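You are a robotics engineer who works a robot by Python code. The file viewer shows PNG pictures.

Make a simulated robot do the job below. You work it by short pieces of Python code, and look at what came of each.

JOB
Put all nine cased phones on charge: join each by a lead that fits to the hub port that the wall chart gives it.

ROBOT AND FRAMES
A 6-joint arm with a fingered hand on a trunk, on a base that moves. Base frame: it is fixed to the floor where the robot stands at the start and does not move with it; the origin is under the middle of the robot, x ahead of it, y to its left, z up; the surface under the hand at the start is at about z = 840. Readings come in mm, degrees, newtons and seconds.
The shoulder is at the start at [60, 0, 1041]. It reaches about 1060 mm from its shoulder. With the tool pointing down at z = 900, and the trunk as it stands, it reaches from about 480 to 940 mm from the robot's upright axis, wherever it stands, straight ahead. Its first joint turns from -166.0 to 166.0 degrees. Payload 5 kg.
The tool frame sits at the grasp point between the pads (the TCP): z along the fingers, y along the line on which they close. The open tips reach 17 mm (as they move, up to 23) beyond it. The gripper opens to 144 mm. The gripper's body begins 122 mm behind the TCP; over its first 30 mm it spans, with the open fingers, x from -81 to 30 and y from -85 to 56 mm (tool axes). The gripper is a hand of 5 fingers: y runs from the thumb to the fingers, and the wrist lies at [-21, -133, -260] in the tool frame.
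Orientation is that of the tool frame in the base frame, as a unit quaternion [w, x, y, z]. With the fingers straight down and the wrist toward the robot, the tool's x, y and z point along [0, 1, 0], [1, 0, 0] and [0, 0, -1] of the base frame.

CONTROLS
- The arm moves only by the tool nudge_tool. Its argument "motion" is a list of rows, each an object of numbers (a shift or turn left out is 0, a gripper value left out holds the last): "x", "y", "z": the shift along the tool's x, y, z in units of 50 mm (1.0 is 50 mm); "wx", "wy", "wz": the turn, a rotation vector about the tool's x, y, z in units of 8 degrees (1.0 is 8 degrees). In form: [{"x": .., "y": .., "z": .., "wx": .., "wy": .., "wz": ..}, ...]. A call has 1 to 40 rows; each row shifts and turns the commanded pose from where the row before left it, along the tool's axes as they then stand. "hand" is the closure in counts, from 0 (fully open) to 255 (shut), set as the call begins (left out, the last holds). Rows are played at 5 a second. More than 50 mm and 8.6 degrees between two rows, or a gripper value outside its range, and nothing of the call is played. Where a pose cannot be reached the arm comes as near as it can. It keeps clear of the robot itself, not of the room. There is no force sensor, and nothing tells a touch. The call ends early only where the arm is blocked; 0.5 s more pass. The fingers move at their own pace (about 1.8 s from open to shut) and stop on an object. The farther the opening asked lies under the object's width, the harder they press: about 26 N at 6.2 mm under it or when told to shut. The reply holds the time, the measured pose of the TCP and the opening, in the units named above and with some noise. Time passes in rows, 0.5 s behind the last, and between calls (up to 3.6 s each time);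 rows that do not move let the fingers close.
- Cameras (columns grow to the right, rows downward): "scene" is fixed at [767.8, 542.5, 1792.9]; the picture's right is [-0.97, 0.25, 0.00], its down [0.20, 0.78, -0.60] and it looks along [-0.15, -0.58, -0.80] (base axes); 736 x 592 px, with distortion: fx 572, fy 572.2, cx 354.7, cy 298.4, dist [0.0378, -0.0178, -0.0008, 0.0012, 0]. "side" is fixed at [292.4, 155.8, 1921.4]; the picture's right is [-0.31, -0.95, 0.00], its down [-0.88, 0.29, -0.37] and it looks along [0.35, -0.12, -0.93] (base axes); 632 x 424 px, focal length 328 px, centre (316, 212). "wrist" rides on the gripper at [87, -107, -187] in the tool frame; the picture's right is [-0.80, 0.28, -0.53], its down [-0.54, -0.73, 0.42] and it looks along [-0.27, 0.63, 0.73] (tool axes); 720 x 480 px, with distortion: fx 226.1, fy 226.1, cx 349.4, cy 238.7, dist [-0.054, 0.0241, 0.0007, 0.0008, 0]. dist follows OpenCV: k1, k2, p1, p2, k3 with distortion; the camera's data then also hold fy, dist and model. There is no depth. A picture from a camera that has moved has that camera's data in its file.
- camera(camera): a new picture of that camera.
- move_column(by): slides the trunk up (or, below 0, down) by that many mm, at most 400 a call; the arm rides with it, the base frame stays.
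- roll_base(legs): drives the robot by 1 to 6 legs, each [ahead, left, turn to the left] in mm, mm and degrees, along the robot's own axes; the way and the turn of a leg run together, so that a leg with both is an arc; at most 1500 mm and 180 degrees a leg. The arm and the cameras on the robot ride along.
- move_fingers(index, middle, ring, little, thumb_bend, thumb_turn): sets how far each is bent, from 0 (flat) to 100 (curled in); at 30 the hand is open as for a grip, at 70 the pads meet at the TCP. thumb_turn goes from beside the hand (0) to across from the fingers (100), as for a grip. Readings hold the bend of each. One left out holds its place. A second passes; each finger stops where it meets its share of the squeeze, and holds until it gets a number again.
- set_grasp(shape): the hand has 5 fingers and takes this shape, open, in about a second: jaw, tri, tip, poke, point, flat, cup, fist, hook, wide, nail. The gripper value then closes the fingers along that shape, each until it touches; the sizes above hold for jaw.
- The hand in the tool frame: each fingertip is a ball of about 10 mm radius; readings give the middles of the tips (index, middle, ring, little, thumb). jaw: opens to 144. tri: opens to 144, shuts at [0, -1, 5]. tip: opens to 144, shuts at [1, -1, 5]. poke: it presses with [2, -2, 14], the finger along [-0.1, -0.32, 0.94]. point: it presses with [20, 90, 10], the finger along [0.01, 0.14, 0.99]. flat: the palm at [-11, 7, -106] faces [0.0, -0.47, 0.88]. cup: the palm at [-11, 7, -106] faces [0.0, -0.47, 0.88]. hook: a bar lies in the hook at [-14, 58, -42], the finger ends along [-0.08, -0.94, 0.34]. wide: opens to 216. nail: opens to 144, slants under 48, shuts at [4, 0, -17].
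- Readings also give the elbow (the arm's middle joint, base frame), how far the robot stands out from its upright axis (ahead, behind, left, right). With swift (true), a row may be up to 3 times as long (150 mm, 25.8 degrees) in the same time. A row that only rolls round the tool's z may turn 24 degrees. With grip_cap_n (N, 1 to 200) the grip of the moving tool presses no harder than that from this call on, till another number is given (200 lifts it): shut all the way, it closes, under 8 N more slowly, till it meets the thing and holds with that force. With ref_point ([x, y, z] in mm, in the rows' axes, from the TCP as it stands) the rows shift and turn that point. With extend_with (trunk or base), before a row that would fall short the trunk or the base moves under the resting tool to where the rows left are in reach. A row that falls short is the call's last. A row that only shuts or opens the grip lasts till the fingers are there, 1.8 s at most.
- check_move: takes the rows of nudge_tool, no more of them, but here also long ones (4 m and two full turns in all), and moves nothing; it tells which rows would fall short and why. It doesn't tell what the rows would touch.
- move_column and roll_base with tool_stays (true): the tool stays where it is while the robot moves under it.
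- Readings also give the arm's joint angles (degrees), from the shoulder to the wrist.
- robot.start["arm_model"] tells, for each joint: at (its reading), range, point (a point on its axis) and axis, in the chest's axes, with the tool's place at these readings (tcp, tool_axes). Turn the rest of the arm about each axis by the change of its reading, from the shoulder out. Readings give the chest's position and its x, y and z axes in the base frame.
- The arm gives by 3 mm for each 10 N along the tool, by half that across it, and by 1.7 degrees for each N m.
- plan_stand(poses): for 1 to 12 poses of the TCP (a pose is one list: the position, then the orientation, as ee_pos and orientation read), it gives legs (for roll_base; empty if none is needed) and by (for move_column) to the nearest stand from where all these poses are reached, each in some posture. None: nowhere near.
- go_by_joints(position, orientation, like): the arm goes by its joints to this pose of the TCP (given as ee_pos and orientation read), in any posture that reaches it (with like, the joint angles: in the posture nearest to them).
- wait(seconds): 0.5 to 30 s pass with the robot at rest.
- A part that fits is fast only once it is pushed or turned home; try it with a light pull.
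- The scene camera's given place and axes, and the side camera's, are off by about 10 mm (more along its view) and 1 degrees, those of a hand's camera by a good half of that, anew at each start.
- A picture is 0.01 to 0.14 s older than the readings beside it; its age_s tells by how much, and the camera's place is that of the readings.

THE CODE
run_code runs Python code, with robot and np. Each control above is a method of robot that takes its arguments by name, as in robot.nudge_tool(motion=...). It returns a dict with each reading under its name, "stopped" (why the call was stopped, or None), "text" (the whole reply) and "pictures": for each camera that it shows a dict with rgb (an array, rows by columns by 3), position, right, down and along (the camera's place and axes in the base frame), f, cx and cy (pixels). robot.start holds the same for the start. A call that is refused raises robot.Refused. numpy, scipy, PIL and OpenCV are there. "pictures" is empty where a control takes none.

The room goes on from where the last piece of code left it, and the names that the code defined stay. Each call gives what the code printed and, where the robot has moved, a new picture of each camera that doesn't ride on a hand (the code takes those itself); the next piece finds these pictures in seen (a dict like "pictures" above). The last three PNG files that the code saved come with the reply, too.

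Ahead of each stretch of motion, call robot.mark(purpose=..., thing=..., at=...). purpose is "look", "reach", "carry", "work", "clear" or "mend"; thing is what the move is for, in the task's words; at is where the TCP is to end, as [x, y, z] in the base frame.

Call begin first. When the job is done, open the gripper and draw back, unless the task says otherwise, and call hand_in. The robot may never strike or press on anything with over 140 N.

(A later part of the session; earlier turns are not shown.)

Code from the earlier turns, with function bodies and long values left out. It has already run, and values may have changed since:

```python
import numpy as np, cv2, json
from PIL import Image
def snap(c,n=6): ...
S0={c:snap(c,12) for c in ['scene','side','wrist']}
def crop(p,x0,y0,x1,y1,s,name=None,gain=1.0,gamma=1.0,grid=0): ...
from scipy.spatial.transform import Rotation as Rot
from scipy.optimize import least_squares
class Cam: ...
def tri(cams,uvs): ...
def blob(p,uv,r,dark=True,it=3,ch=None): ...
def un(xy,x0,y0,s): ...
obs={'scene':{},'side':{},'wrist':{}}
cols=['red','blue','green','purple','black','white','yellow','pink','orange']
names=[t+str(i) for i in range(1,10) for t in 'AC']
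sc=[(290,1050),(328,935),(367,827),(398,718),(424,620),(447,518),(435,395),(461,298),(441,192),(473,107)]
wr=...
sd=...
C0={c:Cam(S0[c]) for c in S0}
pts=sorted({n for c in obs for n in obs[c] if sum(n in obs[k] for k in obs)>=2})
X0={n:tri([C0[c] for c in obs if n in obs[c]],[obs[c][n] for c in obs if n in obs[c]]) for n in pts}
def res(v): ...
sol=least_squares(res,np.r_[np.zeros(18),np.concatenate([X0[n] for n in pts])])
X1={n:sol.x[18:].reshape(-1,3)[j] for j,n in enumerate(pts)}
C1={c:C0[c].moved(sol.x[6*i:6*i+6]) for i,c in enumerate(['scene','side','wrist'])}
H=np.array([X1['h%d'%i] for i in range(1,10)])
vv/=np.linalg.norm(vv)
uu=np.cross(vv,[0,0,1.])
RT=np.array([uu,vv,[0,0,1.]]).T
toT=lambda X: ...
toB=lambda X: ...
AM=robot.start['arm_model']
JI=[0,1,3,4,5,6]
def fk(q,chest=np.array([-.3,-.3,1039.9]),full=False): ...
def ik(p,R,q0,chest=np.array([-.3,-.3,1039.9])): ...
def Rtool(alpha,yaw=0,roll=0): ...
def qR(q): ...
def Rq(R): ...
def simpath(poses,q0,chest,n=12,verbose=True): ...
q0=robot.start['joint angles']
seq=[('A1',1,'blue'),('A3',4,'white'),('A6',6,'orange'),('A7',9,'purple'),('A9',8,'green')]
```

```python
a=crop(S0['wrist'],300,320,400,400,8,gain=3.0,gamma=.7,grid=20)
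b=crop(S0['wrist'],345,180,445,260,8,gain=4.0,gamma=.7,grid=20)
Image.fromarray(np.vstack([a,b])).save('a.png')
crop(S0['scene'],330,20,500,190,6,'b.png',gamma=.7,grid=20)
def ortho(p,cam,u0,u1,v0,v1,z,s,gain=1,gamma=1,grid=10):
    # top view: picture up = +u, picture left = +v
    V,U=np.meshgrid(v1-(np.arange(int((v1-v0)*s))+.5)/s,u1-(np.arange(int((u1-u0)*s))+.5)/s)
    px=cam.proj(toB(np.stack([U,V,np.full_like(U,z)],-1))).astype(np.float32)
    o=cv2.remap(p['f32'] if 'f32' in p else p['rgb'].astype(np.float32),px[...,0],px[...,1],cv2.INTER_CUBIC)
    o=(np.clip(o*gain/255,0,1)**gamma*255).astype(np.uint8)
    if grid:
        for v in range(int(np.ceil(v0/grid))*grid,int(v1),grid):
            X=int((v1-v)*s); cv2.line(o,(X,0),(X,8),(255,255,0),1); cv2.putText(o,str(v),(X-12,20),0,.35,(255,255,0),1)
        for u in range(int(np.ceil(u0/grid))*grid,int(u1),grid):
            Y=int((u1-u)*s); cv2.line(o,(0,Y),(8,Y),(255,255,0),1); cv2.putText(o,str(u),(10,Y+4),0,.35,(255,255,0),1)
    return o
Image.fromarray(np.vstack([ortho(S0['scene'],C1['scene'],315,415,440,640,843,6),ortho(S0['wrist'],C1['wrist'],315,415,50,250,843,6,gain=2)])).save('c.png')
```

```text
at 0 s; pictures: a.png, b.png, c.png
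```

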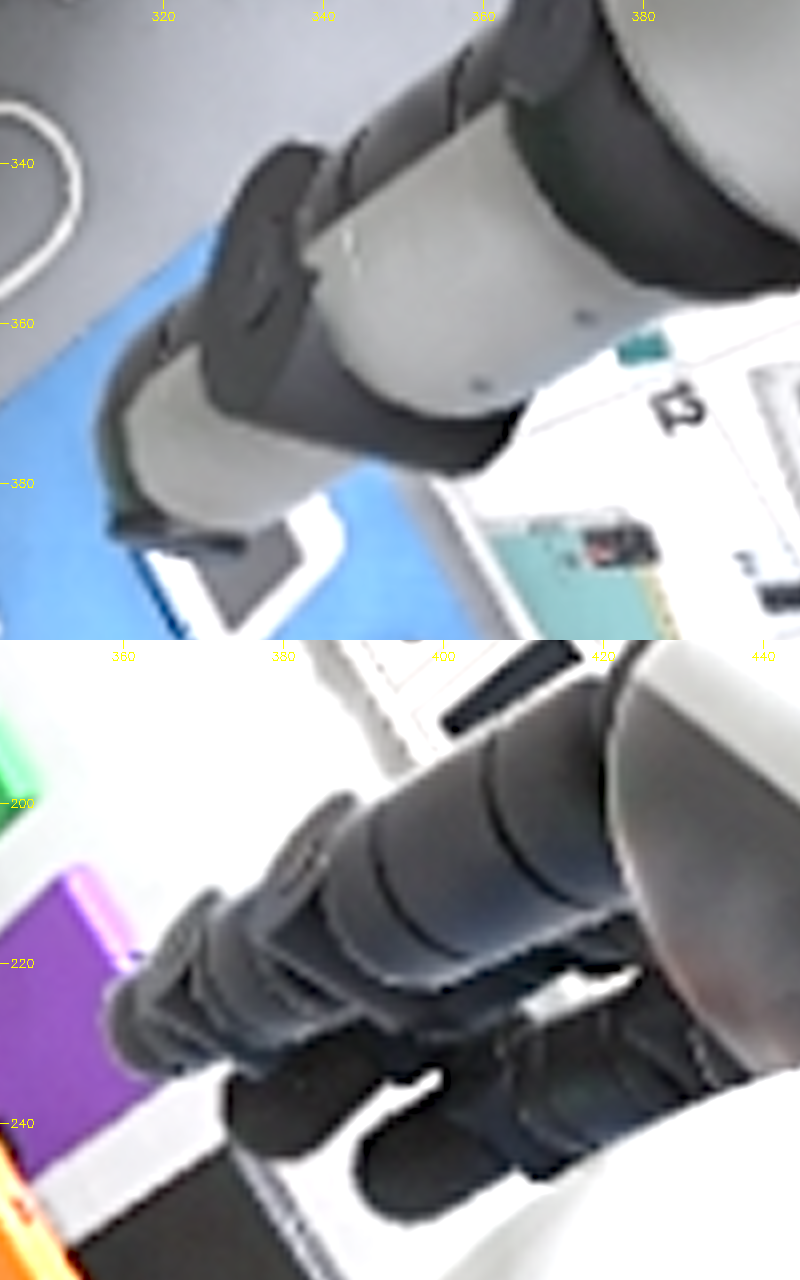

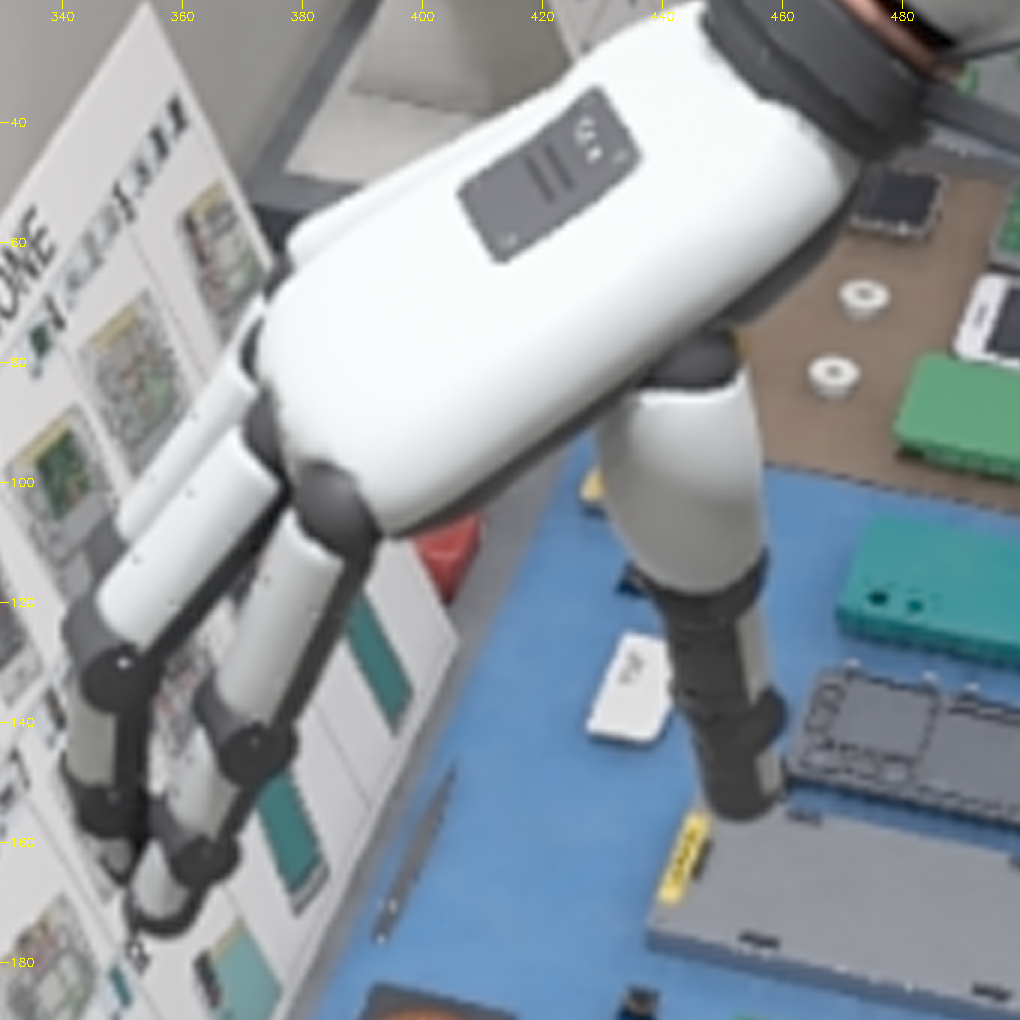

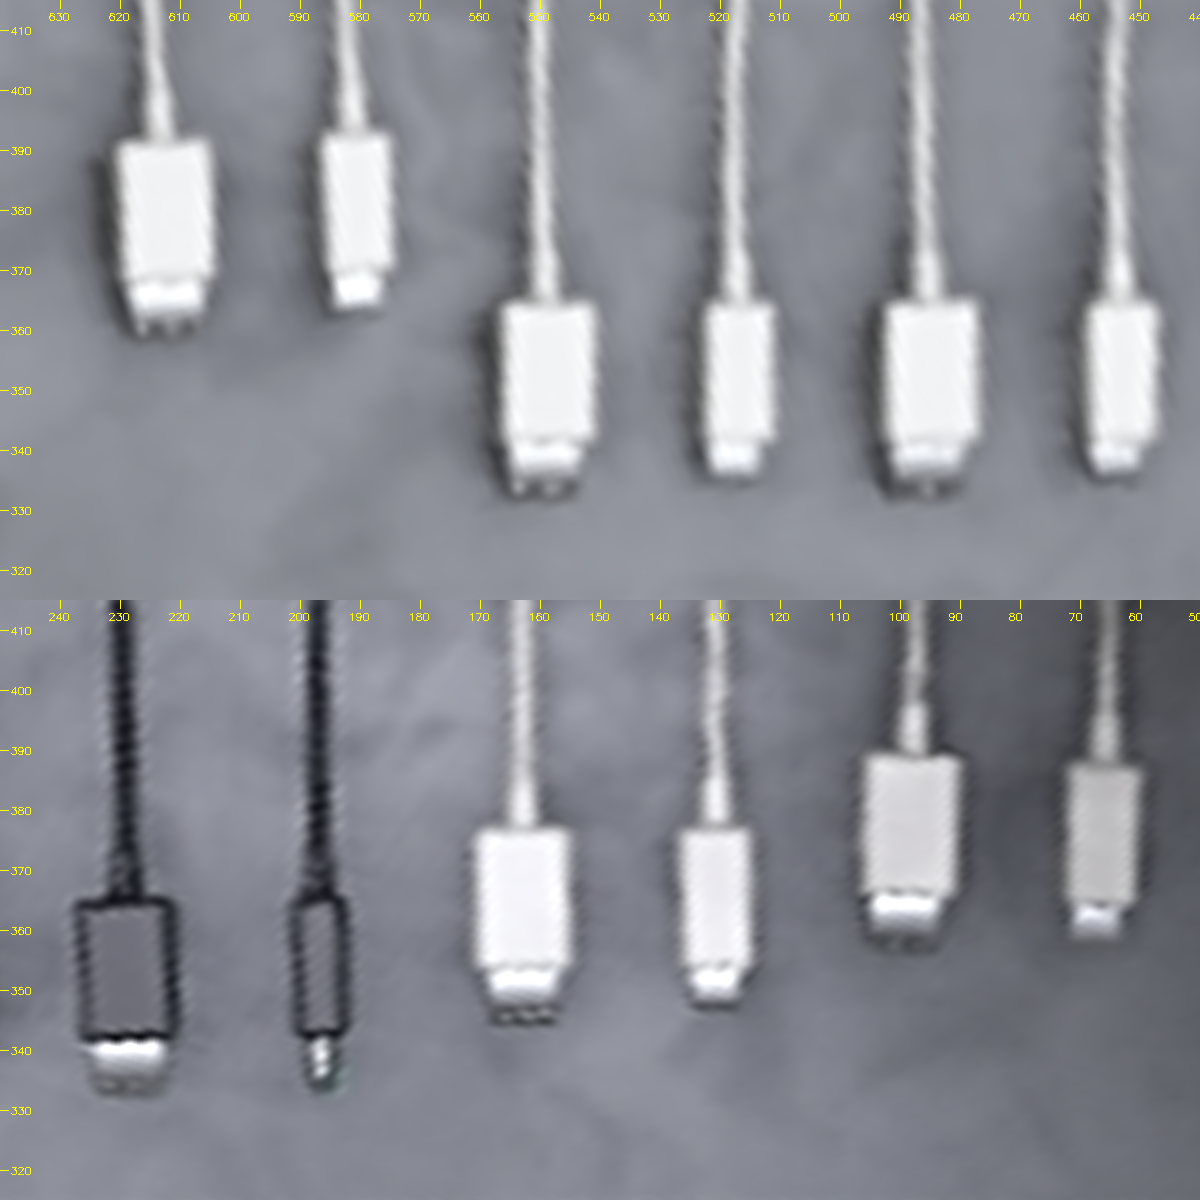

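```python
qf=[-7,35,0,70,-104,-91,155]
for ap in [-30,-40]:
  for ch in [np.array([0,0,780.]),np.array([0,0,700.]),np.r_[toB([0,200,0])[:2],850.]]:
    print('chest',ch,ap); poses=[]
    qs,e,_=ik(X1['A1'],Rtool(ap),qf,ch); print(qs,e)
    for a,h,c in [('A1',1,'red'),('A3',4,'white'),('A7',9,'purple'),('A9',8,'orange')]:
        poses+=[(a,X1[a],Rtool(ap)),('h%d'%h,X1['h%d'%h]+[0,0,15],Rtool(ap+90)),('C'+a[1],X1['C'+a[1]],Rtool(ap)),(c,X1[c]+[0,0,15],Rtool(ap+90))]
    simpath(poses,qs,ch)
print(toT(C1['side'].onz(np.array([[215,365],[222,398],[160,331],[262,290],[235,355]]),0)))
print(toT(C1['scene'].onz(np.array([[430,582],[120,467],[500,280]]),838)))
```

```text
37. -160.  -46.  113.] err 0.000 smin 0.137 maxstep 8
      A3 [  -2.   18.   85. -104.  -96.  155.] err 0.000 smin 0.166 maxstep 6
      h4 [   3.   -0.  110. -108.  -12.   40.] err 0.000 smin 0.073 maxstep 35
      C3 [   0.   15.   89. -103.  -98.  153.] err 0.000 smin 0.118 maxstep 35
   white [  -2.   17.   71. -160.  -30.  103.] err 0.000 smin 0.190 maxstep 8
      A7 [  25.    2.  104.  -99. -118.  144.] err 0.000 smin 0.234 maxstep 8
      h9 [ 34. -10. 120. -91. -45.  28.] err 0.000 smin 0.263 maxstep 17
      C7 [  29.    2.  105.  -99. -122.  143.] err 0.000 smin 0.285 maxstep 17
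  purple [  24.   12.   73. -121.  -49.   70.] err 0.000 smin 0.254 maxstep 10
      A9 [  41.    6.  100.  -96. -135.  143.] err 0.000 smin 0.279 maxstep 9
      h8 [ 27. -10. 120. -93. -38.  28.] err 0.000 smin 0.222 maxstep 19
      C9 [  45.    6.   99.  -95. -138.  142.] err 0.000 smin 0.259 maxstep 18
  orange [  29.    1.   92. -111.  -48.   57.] err 0.000 smin 0.267 maxstep 12
chest [  0.   0. 700.] -30
[ -10.15   40.07    0.     39.71  -99.03 -110.    183.27] 6.056475822806043e-07
      A1 [ -10.   40.   40.  -99. -110.  183.] err 0.000 smin 0.153 maxstep 0
      h1 [ -10.   11.   86. -182.  -20.  122.] err 0.000 smin 0.127 maxstep 10
      C1 [  -8.   34.   49.  -99. -109.  178.] err 0.000 smin 0.193 maxstep 10
     red [  -3.   49.    6. -156.  -69.  123.] err 0.099 smin 0.031 maxstep 23
      A3 [  -2.   85.  -50.  -22. -187.  279.] err 0.105 smin 0.015 maxstep 40
      h4 [   3.   95.  -78. -130. -118.  146.] err 0.122 smin 0.009 maxstep 26
      C3 [   1.   86.  -55.  -27. -178.  272.] err 0.202 smin 0.029 maxstep 26
   white [  -2.   67.  -31.  -22. -267.  258.] err 0.177 smin 0.059 maxstep 15
      A7 [  27.   90.  -69.   18. -189.  297.] err 0.479 smin 0.020 maxstep 36
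      h9 [  34.   97.  -87.  -90. -135.  153.] err 0.510 smin 0.005 maxstep 36
      C7 [  35.  100.  -82.    3. -169.  276.] err 0.550 smin 0.000 maxstep 25
  purple [  24.   64.  -32.   -3. -256.  240.] err 0.534 smin 0.020 maxstep 26
      A9 [  44.   86.  -61.    7. -172.  270.] err 0.655 smin 0.035 maxstep 23
      h8 [  27.   97.  -87.  -16. -227.  234.] err 0.650 smin 0.043 maxstep 16
      C9 [  48.   86.  -60.   17. -175.  275.] err 0.709 smin 0.022 maxstep 24
  orange [  29.   75.  -55.   -7. -240.  236.] err 0.708 smin 0.089 maxstep 20
chest [108.6  167.95 850.  ] -30
[   5.62   17.45    0.     94.75 -104.51  -94.78  141.92] 7.788330330223018e-06
      A1 [   6.   17.   95. -105.  -95.  142.] err 0.000 smin 0.390 maxstep 0
      h1 [ 10.  -1. 121. -67. -21.  -2.] err 0.000 smin 0.119 maxstep 34
      C1 [   9.   16.   97. -104.  -97.  140.] err 0.000 smin 0.124 maxstep 34
     red [  15.   14.   80. -124.  -34.   65.] err 0.000 smin 0.196 maxstep 13
      A3 [  18.    7.  109. -105. -103.  135.] err 0.000 smin 0.235 maxstep 12
      h4 [ 30.  -6. 126. -77. -40.   9.] err 0.000 smin 0.228 maxstep 20
      C3 [  22.    6.  110. -105. -106.  134.] err 0.000 smin 0.238 maxstep 20
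   white [  18.    3.   99. -110.  -32.   47.] err 0.000 smin 0.187 maxstep 16
      A7 [  50.    7.  108. -107. -127.  125.] err 0.000 smin 0.235 maxstep 14
      h9 [ 62.   3. 117. -82. -73.  17.] err 0.000 smin 0.391 maxstep 12
      C7 [  53.    9.  106. -107. -130.  124.] err 0.000 smin 0.379 maxstep 12
  purple [ 46.  12.  83. -98. -65.  48.] err 0.000 smin 0.310 maxstep 10
      A9 [  62.   19.   93. -104. -142.  126.] err 0.000 smin 0.283 maxstep 10
      h8 [ 56.  -1. 121. -82. -67.  15.] err 0.000 smin 0.315 maxstep 13
      C9 [  65.   21.   90. -103. -145.  126.] err 0.000 smin 0.255 maxstep 13
  orange [ 53.   6.  96. -92. -70.  39.] err 0.000 smin 0.275 maxstep 10
chest [  0.   0. 780.] -40
[  -8.13   42.66    0.     50.81  -94.11 -105.93  175.5 ] 7.239290250211533e-05
      A1 [  -8.   43.   51.  -94. -106.  176.] err 0.000 smin 0.210 maxstep 0
      h1 [  -8.   15.   87. -166.  -22.  113.] err 0.000 smin 0.149 maxstep 10
      C1 [  -6.   38.   58.  -94. -106.  172.] err 0.000 smin 0.214 maxstep 10
     red [  -1.   55.    2. -149.  -76.  128.] err 0.064 smin 0.008 maxstep 23
      A3 [  -0.   98.  -58.  -28. -175.  269.] err 0.063 smin 0.008 maxstep 23
      h4 [   4.  101.  -79.  -29. -237.  248.] err 0.112 smin 0.049 maxstep 10
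      C3 [   2.  100.  -62.   -9. -189.  286.] err 0.156 smin 0.006 maxstep 29
   white [  -0.   73.  -35.  -21. -260.  259.] err 0.122 smin 0.013 maxstep 29
      A7 [  27.  105.  -76.    7. -182.  286.] err 0.466 smin 0.009 maxstep 30
      h9 [  34.  103.  -88.  -84. -141.  160.] err 0.525 smin 0.006 maxstep 29
      C7 [  31.  105.  -76.   25. -190.  301.] err 0.548 smin 0.013 maxstep 36
  purple [  24.   70.  -35.   -6. -248.  241.] err 0.526 smin 0.032 maxstep 34
      A9 [  43.  101.  -69.   15. -181.  279.] err 0.681 smin 0.017 maxstep 21
      h8 [  27.  103.  -88.  -18. -221.  233.] err 0.682 smin 0.038 maxstep 26
      C9 [  47.  102.  -69.    6. -169.  266.] err 0.718 smin 0.006 maxstep 28
  orange [  29.   81.  -57.  -11. -232.  236.] err 0.702 smin 0.006 maxstep 26
chest [  0.   0. 700.] -40
[  -8.13   46.71    0.     32.72  -87.38 -118.27  193.03] 5.484294500824165e-05
      A1 [  -8.   47.   33.  -87. -118.  193.] err 0.000 smin 0.117 maxstep 0
      h1 [  -8.   15.   76. -165.  -35.  119.] err 0.000 smin 0.083 maxstep 10
      C1 [  -6.   40.   44.  -88. -117.  187.] err 0.000 smin 0.143 maxstep 10
     red [  -1.   47.    7. -150.  -78.  129.] err 0.221 smin 0.039 maxstep 23
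      A3 [  -0.   87.  -48.  -32. -169.  266.] err 0.204 smin 0.007 maxstep 30
      h4 [   4.   89.  -68.  -31. -234.  247.] err 0.103 smin 0.009 maxstep 17
      C3 [   2.   88.  -52.  -12. -186.  285.] err 0.162 smin 0.020 maxstep 25
   white [  -0.   54.   -9. -143.  -91.  135.] err 0.130 smin 0.003 maxstep 29
      A7 [  27.   93.  -67.   10. -181.  290.] err 0.460 smin 0.003 maxstep 33
      h9 [  34.   91.  -78.  -81. -146.  165.] err 0.529 smin 0.007 maxstep 30
      C7 [  31.   93.  -67.   27. -189.  303.] err 0.548 smin 0.019 maxstep 35
  purple [  24.   50.   -7.   -1. -258.  241.] err 0.517 smin 0.004 maxstep 37
      A9 [  43.   89.  -58.   15. -174.  280.] err 0.670 smin 0.045 maxstep 23
      h8 [  27.   91.  -78.  -21. -217.  232.] err 0.667 smin 0.061 maxstep 20
      C9 [  48.   92.  -62.   11. -169.  272.] err 0.707 smin 0.004 maxstep 23
  orange [  29.   67.  -41. -102. -125.  144.] err 0.672 smin 0.004 maxstep 19
chest [108.6  167.95 850.  ] -40
[   7.23   23.76    0.     90.09  -97.11 -104.52  149.62] 2.7750093720706086e-07
      A1 [   7.   24.   90.  -97. -105.  150.] err 0.000 smin 0.375 maxstep 0
      h1 [  12.    1.  114. -105.  -25.   43.] err 0.000 smin 0.149 maxstep 22
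      C1 [  10.   22.   93.  -97. -107.  148.] err 0.000 smin 0.191 maxstep 22
     red [  16.   20.   68. -131.  -49.   86.] err 0.000 smin 0.251 maxstep 9
      A3 [  19.   13.  105.  -99. -112.  143.] err 0.000 smin 0.269 maxstep 8
      h4 [ 30.  -3. 119. -97. -43.  36.] err 0.000 smin 0.253 maxstep 17
      C3 [  23.   12.  106.  -99. -115.  142.] err 0.000 smin 0.282 maxstep 17
   white [  19.    7.   89. -123.  -44.   72.] err 0.000 smin 0.254 maxstep 11
      A7 [  48.   14.  104. -101. -136.  137.] err 0.000 smin 0.298 maxstep 9
      h9 [ 60.   4. 110. -93. -74.  34.] err 0.000 smin 0.362 maxstep 11
      C7 [  52.   16.  102. -101. -139.  136.] err 0.000 smin 0.326 maxstep 11
  purple [  45.   17.   71. -105.  -74.   68.] err 0.000 smin 0.284 maxstep 8
      A9 [  60.   25.   89.  -95. -155.  143.] err 0.000 smin 0.196 maxstep 8
      h8 [ 55.   1. 113. -94. -68.  34.] err 0.000 smin 0.248 maxstep 12
      C9 [  63.   27.   85.  -92. -160.  145.] err 0.000 smin 0.153 maxstep 12
  orange [  52.   10.   86. -100.  -76.   57.] err 0.000 smin 0.191 maxstep 9
[[ -71.07  771.1     0.  ]
 [-207.63  681.85    0.  ]
 [  16.   1124.26    0.  ]
 [ 364.34  647.09    0.  ]
 [   0.85  684.19    0.  ]]
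[[310.25 658.3  838.  ]
 [857.51 654.95 838.  ]
 [313.48  35.45 838.  ]]
at 0 s; pictures: none, as the robot has not moved
```

```python
qf=[10,15,0,100,-104,-97,140]
tests=[]
for n in ['A1','A3','A5','A9','C9']:
    tests+=[(X1[n],-35),(X1[n]+[0,0,80],-35)]
for n in ['h1','h4','h9']: tests+=[(X1[n]+[0,0,15],55),(X1[n]+[0,0,100],55)]
for n in ['red','white','black' if 'black' in X1 else 'purple','orange']: tests+=[(X1[n]+[0,0,15],55),(X1[n]+[0,0,70],55)]
for bu in [-20]:
  for bv in [220,280,330]:
    for cz in [840,880,920,960]:
        ch=np.r_[toB([bu,bv,0])[:2],cz]; Q=[];sv=[];E=[]
        for p,a in tests:
            q,e,s=ik(p,Rtool(a),qf if a<0 else [30,0,0,110,-95,-45,35],ch); Q.append(q[JI]); sv.append(s);E.append(e)
        Q=np.array(Q); print(bu,bv,cz,'smin %.2f e %.3f'%(min(sv),max(E)),Q.min(0).round(),Q.max(0).round())
crop(S0['side'],130,250,470,424,4,'a.png',grid=20)
crop(S0['scene'],400,250,736,592,3,'b.png',grid=20)
```

```text
-20 220 840 smin 0.02 e 0.185 [   9.   -6.   59. -130. -189.   26.] [ 65.  28. 119. -59. -25. 177.]
-20 220 880 smin 0.01 e 0.063 [   9.   -5.   67. -128. -188.   12.] [ 65.  30. 122. -64. -25. 171.]
-20 220 920 smin 0.13 e 0.000 [   9.   -3.   74. -125. -163.   -3.] [ 65.  32. 124. -64. -25. 147.]
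-20 220 960 smin 0.14 e 0.000 [   9.    0.   79. -120. -149.  -15.] [ 65.  35. 126. -52. -25. 142.]
-20 280 840 smin 0.02 e 0.304 [  15.   -5.   53. -124. -189.   26.] [ 70.  34. 118. -62. -33. 174.]
-20 280 880 smin 0.03 e 0.172 [  15.   -4.   62. -121. -187.   14.] [ 69.  36. 121. -65. -33. 169.]
-20 280 920 smin 0.03 e 0.057 [  15.   -2.   69. -118. -184.    2.] [ 69.  38. 123. -70. -33. 162.]
-20 280 960 smin 0.13 e 0.000 [  15.    1.   74. -115. -161.   -9.] [ 69.  40. 125. -59. -33. 139.]
-20 330 840 smin 0.01 e 0.434 [  20.   -6.   46. -118. -189.   26.] [ 73.  40. 118. -64. -40. 171.]
-20 330 880 smin 0.02 e 0.289 [  20.   -4.   56. -116. -187.   15.] [ 73.  41. 122. -68. -40. 166.]
-20 330 920 smin 0.05 e 0.162 [  20.   -2.   61. -113. -184.    5.] [ 73.  43. 124. -72. -40. 161.]
-20 330 960 smin 0.05 e 0.046 [  20.    0.   65. -115. -176.   -5.] [ 73.  46. 126. -65. -40. 150.]
at 0 s; pictures: a.png, b.png
```

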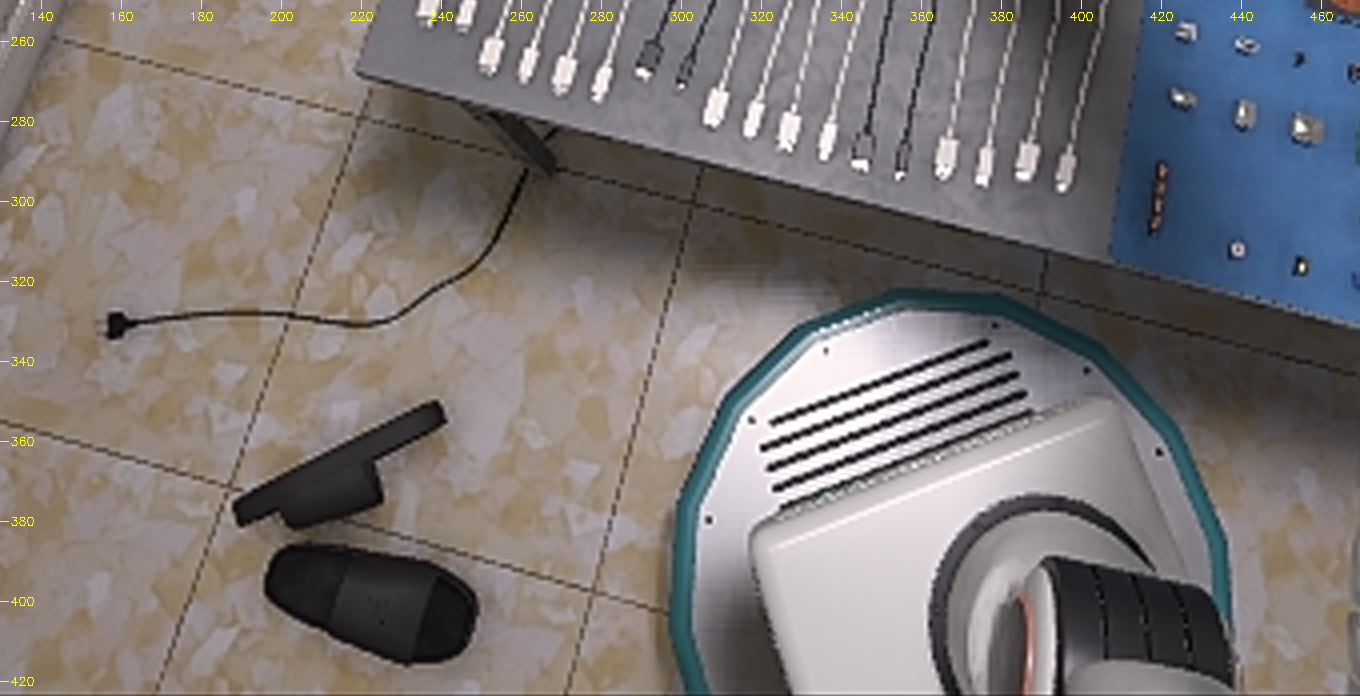

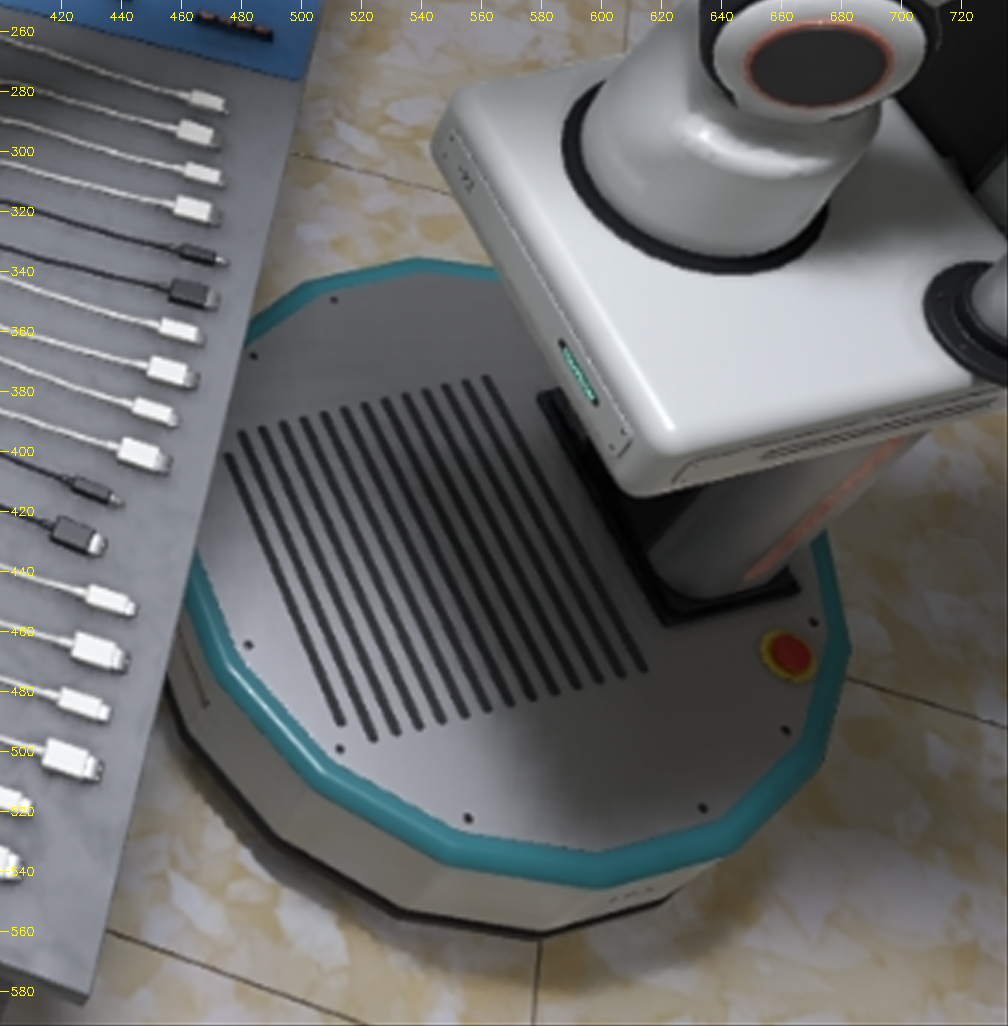

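```python
for bu in [0,-30]:
  for bv in [170,200,230]:
    for cz in [900,930,960,990]:
        ch=np.r_[toB([bu,bv,0])[:2],cz]; Q=[];sv=[];E=[]
        for p,a in tests:
            q,e,s=ik(p,Rtool(a),qf if a<0 else [30,0,0,110,-95,-45,35],ch); Q.append(q[JI]); sv.append(s);E.append(e)
        Q=np.array(Q); print(bu,bv,cz,'smin %.2f e %.3f'%(min(sv),max(E)),np.argmin(sv),Q.min(0).round(),Q.max(0).round())
print(robot.plan_stand(poses=[list(map(float,np.r_[p,Rq(Rtool(a))])) for p,a in tests[::2]][:12]))
```

```text
0 170 900 smin 0.11 e 0.000 10 [   4.   -6.   71. -133. -157.   -3.] [ 62.  26. 126. -64. -19. 152.]
0 170 930 smin 0.10 e 0.000 11 [   4.   -5.   76. -130. -148.  -15.] [ 62.  28. 128. -51. -18. 147.]
0 170 960 smin 0.10 e 0.000 11 [   4.   -3.   80. -126. -140.  -24.] [ 62.  30. 129. -41. -18. 143.]
0 170 990 smin 0.11 e 0.000 11 [   4.   -0.   84. -121. -134.  -31.] [ 62.  32. 130. -33. -19. 139.]
0 200 900 smin 0.13 e 0.000 10 [   6.   -7.   74. -129. -163.    0.] [ 64.  27. 126. -67. -22. 150.]
0 200 930 smin 0.13 e 0.000 11 [   6.   -5.   78. -126. -152.  -11.] [ 64.  29. 128. -56. -21. 146.]
0 200 960 smin 0.12 e 0.000 11 [   6.   -3.   82. -122. -144.  -20.] [ 64.  31. 129. -46. -21. 141.]
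0 200 990 smin 0.13 e 0.000 11 [   6.   -0.   86. -121. -137.  -27.] [ 64.  34. 130. -38. -23. 137.]
0 230 900 smin 0.04 e 0.000 9 [   9.   -7.   75. -125. -174.    3.] [ 67.  29. 126. -70. -26. 155.]
0 230 930 smin 0.15 e 0.000 11 [   9.   -5.   79. -122. -157.   -7.] [ 67.  31. 128. -60. -25. 144.]
0 230 960 smin 0.15 e 0.000 11 [   9.   -3.   83. -118. -148.  -16.] [ 67.  33. 129. -51. -25. 140.]
0 230 990 smin 0.15 e 0.000 11 [   9.   -0.   87. -121. -141.  -23.] [ 67.  36. 130. -43. -26. 136.]
-30 170 900 smin 0.12 e 0.000 10 [   5.   -2.   64. -133. -161.    2.] [ 60.  30. 121. -69. -20. 154.]
-30 170 930 smin 0.11 e 0.000 11 [   5.    0.   69. -130. -151.  -10.] [ 60.  32. 122. -57. -19. 149.]
-30 170 960 smin 0.11 e 0.000 11 [   5.    2.   73. -127. -143.  -19.] [ 60.  34. 124. -47. -19. 145.]
-30 170 990 smin 0.12 e 0.000 11 [   5.    4.   77. -122. -137.  -26.] [ 60.  36. 125. -38. -20. 141.]
-30 200 900 smin 0.07 e 0.000 9 [   8.   -2.   66. -129. -170.    4.] [ 63.  31. 121. -71. -23. 155.]
-30 200 930 smin 0.13 e 0.000 11 [   8.   -0.   71. -126. -156.   -7.] [ 63.  33. 123. -60. -23. 148.]
-30 200 960 smin 0.13 e 0.000 11 [   8.    2.   76. -123. -147.  -16.] [ 63.  35. 124. -51. -23. 143.]
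-30 200 990 smin 0.14 e 0.000 11 [   8.    4.   79. -118. -140.  -23.] [ 63.  37. 125. -43. -24. 139.]
-30 230 900 smin 0.04 e 0.037 9 [  11.   -2.   67. -125. -186.    6.] [ 65.  33. 121. -65. -27. 169.]
-30 230 930 smin 0.12 e 0.000 9 [  11.   -0.   72. -123. -163.   -4.] [ 65.  35. 123. -63. -27. 146.]
-30 230 960 smin 0.15 e 0.000 11 [  11.    2.   76. -119. -152.  -13.] [ 65.  37. 124. -54. -27. 142.]
-30 230 990 smin 0.16 e 0.000 11 [  11.    4.   80. -118. -144.  -20.] [ 65.  39. 125. -47. -27. 138.]
{'stopped': None, 'text': 'legs: [[75.0, 0.0, 0.0]]\nby: 0.0', 'legs': [[75.0, 0.0, 0.0]], 'by': 0.0, 'pictures': {}}
at 0 s; pictures: scene, side
```

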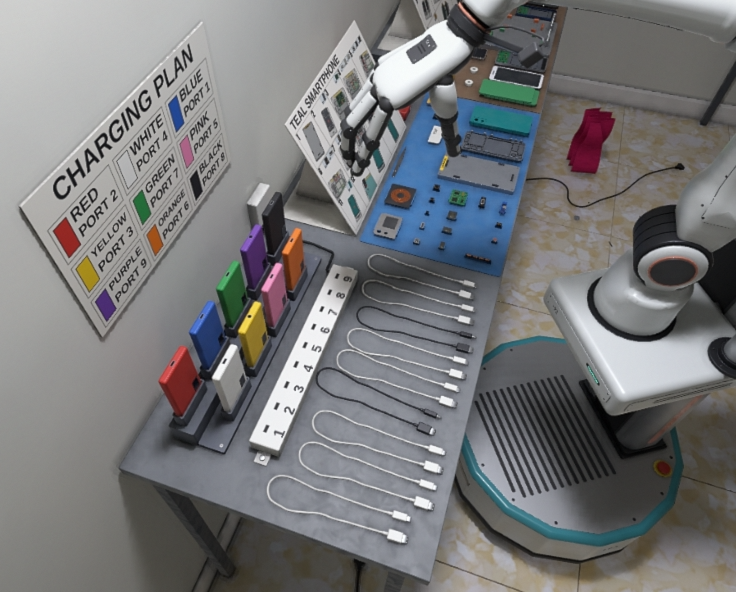

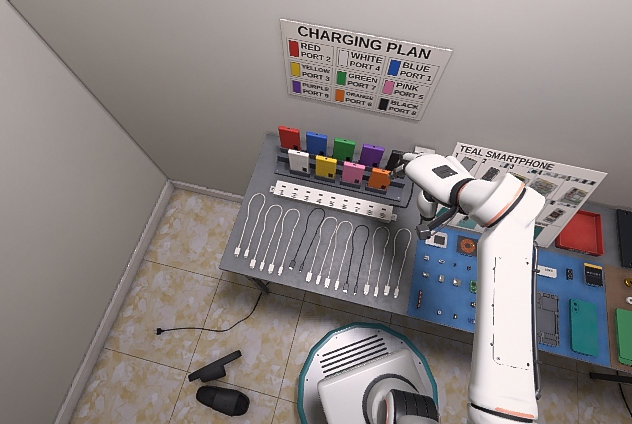

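```python
sl=toT(C1['side'].onz(np.array([[249,402],[246,410],[245,394],[240,354],[236,415]]),10)); print(sl, np.linalg.norm(sl[:,:2]-[0,250],axis=1))
X1['black']=toB([774.8,151,1028])
for bv,cz in [(250,1040),(250,980)]:
    ch=np.r_[toB([0,bv,0])[:2],cz]; ap=-35
    qs,e,_=ik(X1['A1'],Rtool(ap),qf,ch); poses=[]; print(bv,cz)
    for a,h,c in [('A1',1,'red'),('A3',4,'white'),('A7',9,'purple'),('A9',8,'black')]:
        poses+=[(a,X1[a],Rtool(ap)),('up',X1['h%d'%h]+[0,0,60],Rtool(ap+90)),('h%d'%h,X1['h%d'%h]+[0,0,15],Rtool(ap+90)),('C'+a[1],X1['C'+a[1]],Rtool(ap)),(c,X1[c]+[0,0,40],Rtool(ap+90))]
    simpath(poses,qs,ch)
```

```text
[[-189.48  540.21   10.  ]
 [-226.82  543.76   10.  ]
 [-160.2   571.49   10.  ]
 [  12.8   657.82   10.  ]
 [-259.71  585.59   10.  ]] [346.59 371.14 359.2  408.02 424.35]
250 1040
      A1 [  11.   33.  104. -105.  -83.  118.] err 0.000 smin 0.409 maxstep 0
      up [ 18.  11. 128. -45. -35. -22.] err 0.000 smin 0.169 maxstep 22
      h1 [ 18.  17. 129. -36. -40. -30.] err 0.000 smin 0.200 maxstep 1
      C1 [  15.   32.  106. -107.  -85.  116.] err 0.000 smin 0.175 maxstep 22
     red [ 21.  18.  96. -95. -32.  31.] err 0.000 smin 0.182 maxstep 16
      A3 [  25.   26.  116. -111.  -87.  109.] err 0.000 smin 0.208 maxstep 15
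      up [ 37.  10. 130. -63. -49. -10.] err 0.000 smin 0.257 maxstep 15
      h4 [ 37.  16. 131. -55. -52. -18.] err 0.000 smin 0.268 maxstep 1
      C3 [  28.   26.  117. -113.  -89.  108.] err 0.000 smin 0.256 maxstep 16
   white [ 25.  10. 112. -81. -35.  15.] err 0.000 smin 0.201 maxstep 17
      A7 [  54.   30.  110. -125. -103.  101.] err 0.000 smin 0.229 maxstep 16
      up [ 66.  19. 117. -81. -72.   3.] err 0.000 smin 0.386 maxstep 10
      h9 [ 66.  24. 117. -78. -71.  -4.] err 0.000 smin 0.381 maxstep 1
      C7 [  58.   32.  107. -126. -106.  101.] err 0.000 smin 0.378 maxstep 11
  purple [ 51.  20.  93. -91. -64.  30.] err 0.000 smin 0.328 maxstep 9
      A9 [  66.   40.   92. -126. -117.  103.] err 0.000 smin 0.340 maxstep 9
      up [ 61.  16. 121. -78. -68.   1.] err 0.000 smin 0.361 maxstep 11
      h8 [ 61.  22. 122. -75. -67.  -7.] err 0.000 smin 0.365 maxstep 1
      C9 [  68.   42.   88. -126. -120.  104.] err 0.000 smin 0.329 maxstep 12
   black [ 60.  26.  85. -90. -74.  33.] err 0.000 smin 0.330 maxstep 8
250 980
      A1 [  11.   27.  103. -105.  -89.  125.] err 0.000 smin 0.414 maxstep 0
      up [ 18.   4. 126. -61. -30.  -7.] err 0.000 smin 0.164 maxstep 23
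      h1 [ 18.   9. 128. -48. -34. -19.] err 0.000 smin 0.172 maxstep 1
      C1 [  15.   26.  105. -106.  -91.  124.] err 0.000 smin 0.170 maxstep 24
     red [  21.   15.   91. -108.  -35.   47.] err 0.000 smin 0.201 maxstep 14
      A3 [  25.   19.  115. -109.  -94.  117.] err 0.000 smin 0.234 maxstep 13
      up [ 37.   3. 128. -73. -47.   3.] err 0.000 smin 0.265 maxstep 16
      h4 [ 37.   8. 130. -65. -49.  -7.] err 0.000 smin 0.265 maxstep 1
      C3 [  28.   19.  116. -111.  -96.  116.] err 0.000 smin 0.261 maxstep 16
   white [ 25.   6. 107. -95. -36.  31.] err 0.000 smin 0.210 maxstep 15
      A7 [  54.   23.  109. -120. -112.  109.] err 0.000 smin 0.250 maxstep 14
      up [ 66.  13. 115. -84. -74.  13.] err 0.000 smin 0.393 maxstep 10
      h9 [ 66.  18. 116. -82. -73.   6.] err 0.000 smin 0.388 maxstep 1
      C7 [  58.   25.  106. -121. -115.  108.] err 0.000 smin 0.390 maxstep 11
  purple [ 51.  18.  88. -95. -67.  40.] err 0.000 smin 0.326 maxstep 9
      A9 [  66.   34.   92. -120. -126.  110.] err 0.000 smin 0.330 maxstep 9
      up [ 61.  10. 119. -83. -70.  11.] err 0.000 smin 0.345 maxstep 11
      h8 [ 61.  15. 121. -79. -68.   3.] err 0.000 smin 0.373 maxstep 1
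      C9 [  68.   37.   88. -120. -129.  111.] err 0.000 smin 0.307 maxstep 12
   black [ 60.  24.  79. -92. -78.  42.] err 0.000 smin 0.307 maxstep 8
at 0 s; pictures: none, as the robot has not moved
```

```python
LOG=[]
def show(r):
    global last
    last=r; LOG.append({k:v for k,v in r.items() if k!='pictures'})
    R=RT.T@qR(r['orientation'])
    print('t',r['t'],'T',toT(r['ee_pos']),'alpha %.1f'%np.degrees(np.arctan2(R[0,2],-R[2,2])),'y',R[:,1].round(3),'w',r['gripper_width'],'stop',r['stopped'],'q',r['joint angles'],'chest',r['chest position'])
    return r
d=toB([0,225,0])
robot.mark(purpose='reach',thing='first lead',at=[float(513.7+d[0]),float(-162.9+d[1]),1199.4])
r=show(robot.roll_base(legs=[[float(d[0]),float(d[1]),0.0]]))
print(r['text'])
W1=snap('wrist',8)
crop(W1,0,0,720,480,2,'a.png',gain=2)
```

```text
t 2.0 T [ 520.68  365.51 1198.9 ] alpha -0.1 y [ 0.84  0.54 -0.  ] w 143.6 stop None q [30.0, -12.4, 0.0, 98.8, -0.4, 73.0, -54.8] chest [123.0, 188.5, 1040.3]
t: 2.0
ee_pos: [635.7, 24.2, 1198.9]
orientation: [-0.001, 0.708, 0.707, -0.001]
gripper_width: 143.6
shape: jaw
bend: [30.0, 30.0, 30.0, 30.0, 30.0, 97.0]
fingertips: [[9.1, 81.1, 4.8], [-15.5, 81.9, 6.9], [-38.8, 82.7, -0.2], [-61.4, 79.7, -25.8], [0.0, -83.0, 2.4]]
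joint angles: [30.0, -12.4, 0.0, 98.8, -0.4, 73.0, -54.8]
elbow: [148.1, 210.3, 1393.1]
trunk travel left (down, up): [-450.0, 140.0]
robot x, y, heading: [124.2, 189.4, -0.1]
stands out: [621.0, 319.0, 319.0, 319.0]
chest position: [123.0, 188.5, 1040.3]
chest axes: [[1.0, -0.0015, -0.0004], [0.0015, 1.0, -0.0001], [0.0004, 0.0001, 1.0]]
at 2 s; pictures: scene, side, a.png
```

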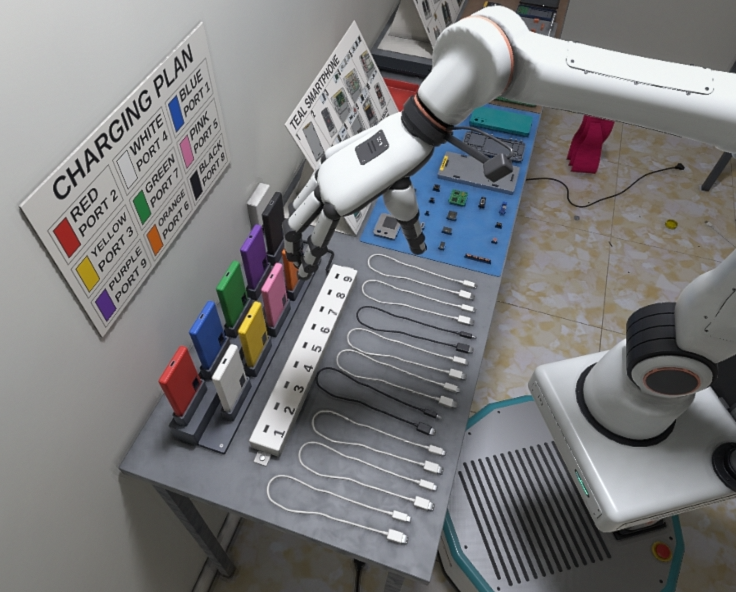

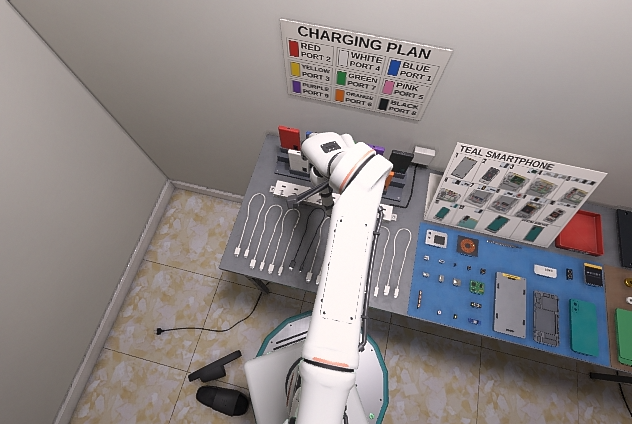

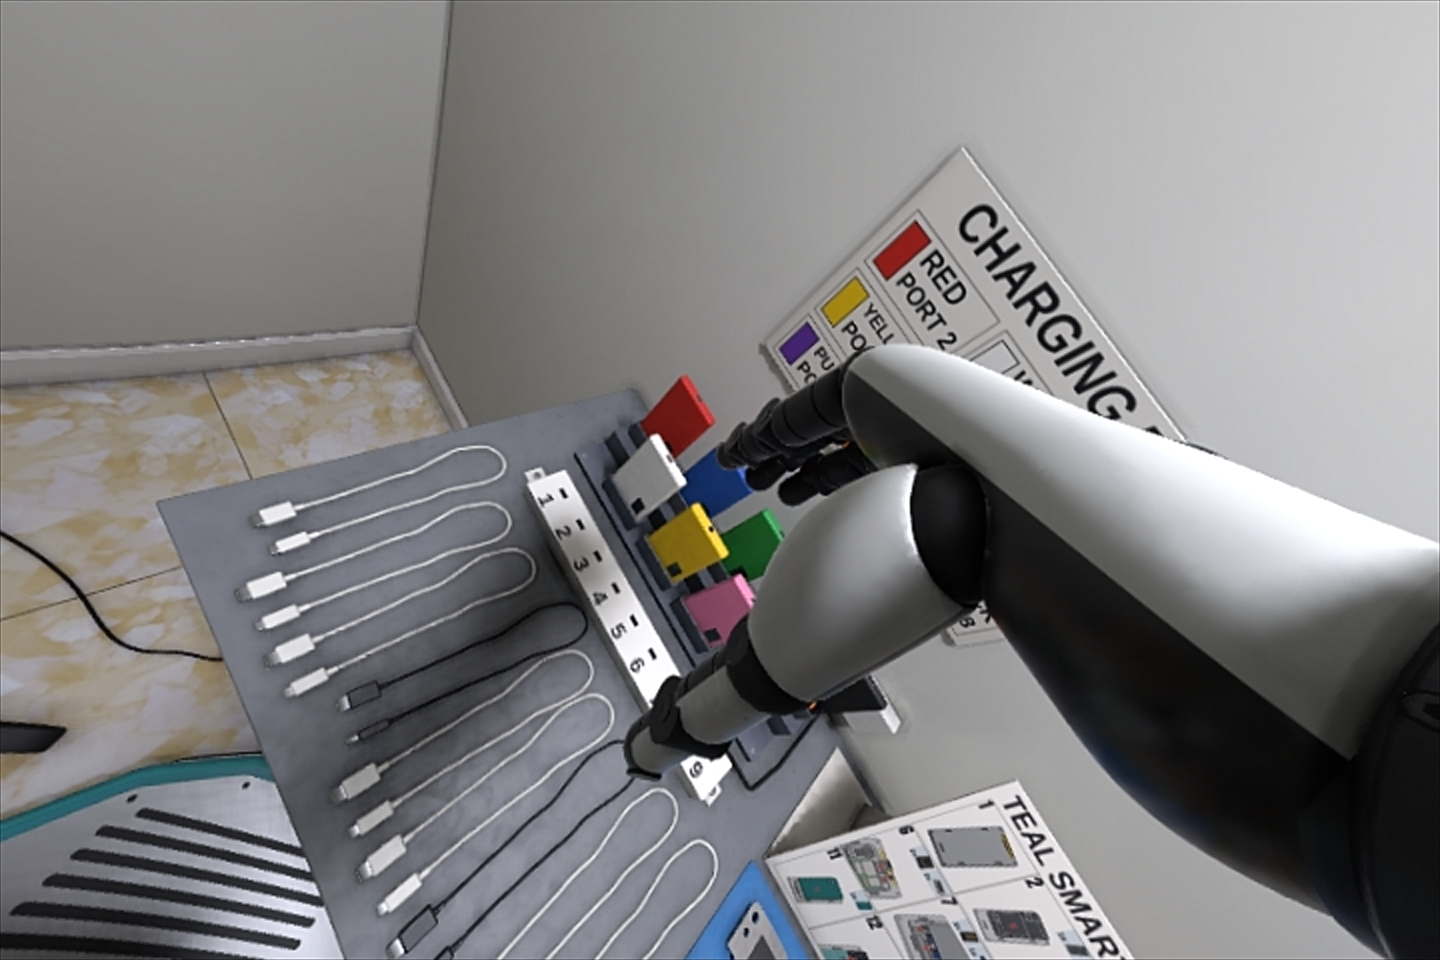

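```python
CH=np.array([123,188.5,1040.3])
qc=np.array(last['joint angles'])
for tz in [960,1020]:
    pt=toB([380,605,tz]); qt,e,s=ik(pt,Rtool(-35),qf,CH); print(qt,e)
    for s in np.linspace(0,1,11):
        p,R,ps,ax=fk(qc+(qt-qc)*s,CH,True)
        hp=toT(p+np.array([[34,103,16],[-82,103,0],[0,-94,14],[87,-107,-187],[-21,-133,-260]])@R.T)
        print(round(s,1),toT(p),'umax %.0f zmin %.0f'%(hp[:,0].max(),hp[:,2].min()),toT(ps[4]))
```

```text
[   9.51   23.03    0.     99.9  -103.38  -93.63  133.72] 3.920920210729476e-08
0.0 [ 519.98  366.09 1199.13] umax 651 zmin 1183 [ 419.67  275.91 1459.44]
0.1 [ 592.62  324.97 1184.63] umax 717 zmin 1164 [ 443.93  291.26 1435.04]
0.2 [ 662.71  308.66 1191.8 ] umax 775 zmin 1157 [ 465.93  308.17 1409.13]
0.3 [ 723.23  327.62 1210.21] umax 824 zmin 1159 [ 485.53  326.42 1381.81]
0.4 [ 763.65  383.98 1225.41] umax 857 zmin 1161 [ 502.57  345.79 1353.19]
0.5 [ 772.72  468.6  1223.3 ] umax 865 zmin 1151 [ 516.96  366.05 1323.38]
0.6 [ 742.88  561.84 1195.39] umax 841 zmin 1122 [ 528.59  386.93 1292.51]
0.7 [ 674.57  638.72 1142.44] umax 781 zmin 1072 [ 537.4   408.19 1260.7 ]
0.8 [ 578.24  676.98 1074.73] umax 686 zmin 1015 [ 543.36  429.57 1228.08]
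0.9 [ 472.68  664.81 1008.49] umax 567 zmin 968 [ 546.46  450.81 1194.77]
1.0 [380. 605. 960.] umax 546 zmin 913 [ 546.71  471.63 1160.91]
[   9.51   19.13    0.     96.37 -101.44 -100.21  142.16] 2.3843312537501937e-06
0.0 [ 519.98  366.09 1199.13] umax 651 zmin 1183 [ 419.67  275.91 1459.44]
0.1 [ 595.25  325.69 1193.36] umax 719 zmin 1171 [ 440.98  291.   1440.24]
0.2 [ 667.01  311.32 1211.63] umax 777 zmin 1172 [ 460.67  307.52 1419.85]
0.3 [ 726.83  333.61 1242.59] umax 823 zmin 1185 [ 478.59  325.31 1398.33]
0.4 [ 763.6   394.13 1270.3 ] umax 851 zmin 1199 [ 494.63  344.23 1375.73]
0.5 [ 766.73  482.45 1278.89] umax 854 zmin 1201 [ 508.7   364.12 1352.1 ]
0.6 [ 730.63  577.38 1258.39] umax 825 zmin 1179 [ 520.69  384.79 1327.52]
0.7 [ 658.33  652.93 1208.93] umax 762 zmin 1133 [ 530.53  406.06 1302.04]
0.8 [ 562.51  687.05 1141.12] umax 668 zmin 1076 [ 538.18  427.76 1275.73]
0.9 [ 462.76  669.44 1072.26] umax 556 zmin 1029 [ 543.58  449.68 1248.66]
1.0 [ 380.  605. 1020.] umax 546 zmin 973 [ 546.72  471.64 1220.91]
at 2 s; pictures: none, as the robot has not moved
```

```python
pt=toB([385,590,1060])
robot.mark(purpose='reach',thing='hub plug of the first lead',at=pt.tolist())
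r=show(robot.set_grasp(shape='tip')); print(r['bend'],r['fingertips'])
qt,e,s=ik(pt,Rtool(-35),qf,CH); print(qt)
try:
    r=show(robot.go_by_joints(position=pt.tolist(),orientation=[float(x) for x in Rq(Rtool(-35))],like=[float(x) for x in qt]))
    print(r['text'])
except robot.Refused as ex: print('refused',ex)
W2=snap('wrist',8)
crop(W2,0,0,720,480,2,'a.png',gain=2)
```

```text
t 2.9 T [ 520.54  365.54 1199.1 ] alpha 0.1 y [0.84 0.54 0.  ] w 140.0 stop None q [30.0, -12.5, 0.0, 98.9, -0.4, 72.9, -54.7] chest [122.9, 188.5, 1040.3]
[32.0, 90.0, 93.0, 93.0, 31.0, 97.0] [[-1.1, 75.8, 4.7], [-13.3, -4.6, -59.5], [-36.0, -10.8, -71.5], [-52.4, -12.4, -81.6], [0.0, -83.0, 2.4]]
[  11.19   17.01    0.     93.45  -99.41 -106.44  147.71]
t 10.8 T [ 385.23  591.36 1059.6 ] alpha -34.9 y [-0.  1. -0.] w 140.0 stop None q [11.1, 16.8, 0.0, 93.5, -99.5, -106.5, 147.7] chest [123.3, 188.4, 1039.9]
t: 10.8
ee_pos: [644.6, 287.4, 1059.6]
orientation: [-0.288, 0.27, 0.915, 0.083]
gripper_width: 140.0
shape: tip
bend: [32.0, 93.0, 95.0, 96.0, 32.0, 97.0]
fingertips: [[-1.1, 75.8, 4.7], [-12.1, -6.0, -66.6], [-35.3, -10.2, -78.1], [-52.5, -11.4, -88.6], [0.0, -83.0, 2.4]]
joint angles: [11.1, 16.8, 0.0, 93.5, -99.5, -106.5, 147.7]
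elbow: [319.3, 161.7, 1368.5]
trunk travel left (down, up): [-450.0, 140.0]
robot x, y, heading: [124.3, 189.5, -0.1]
stands out: [658.0, 319.0, 319.0, 319.0]
chest position: [123.3, 188.4, 1039.9]
chest axes: [[1.0, -0.0015, -0.001], [0.0015, 1.0, -0.0003], [0.001, 0.0003, 1.0]]
at 11 s; pictures: scene, side, a.png
```

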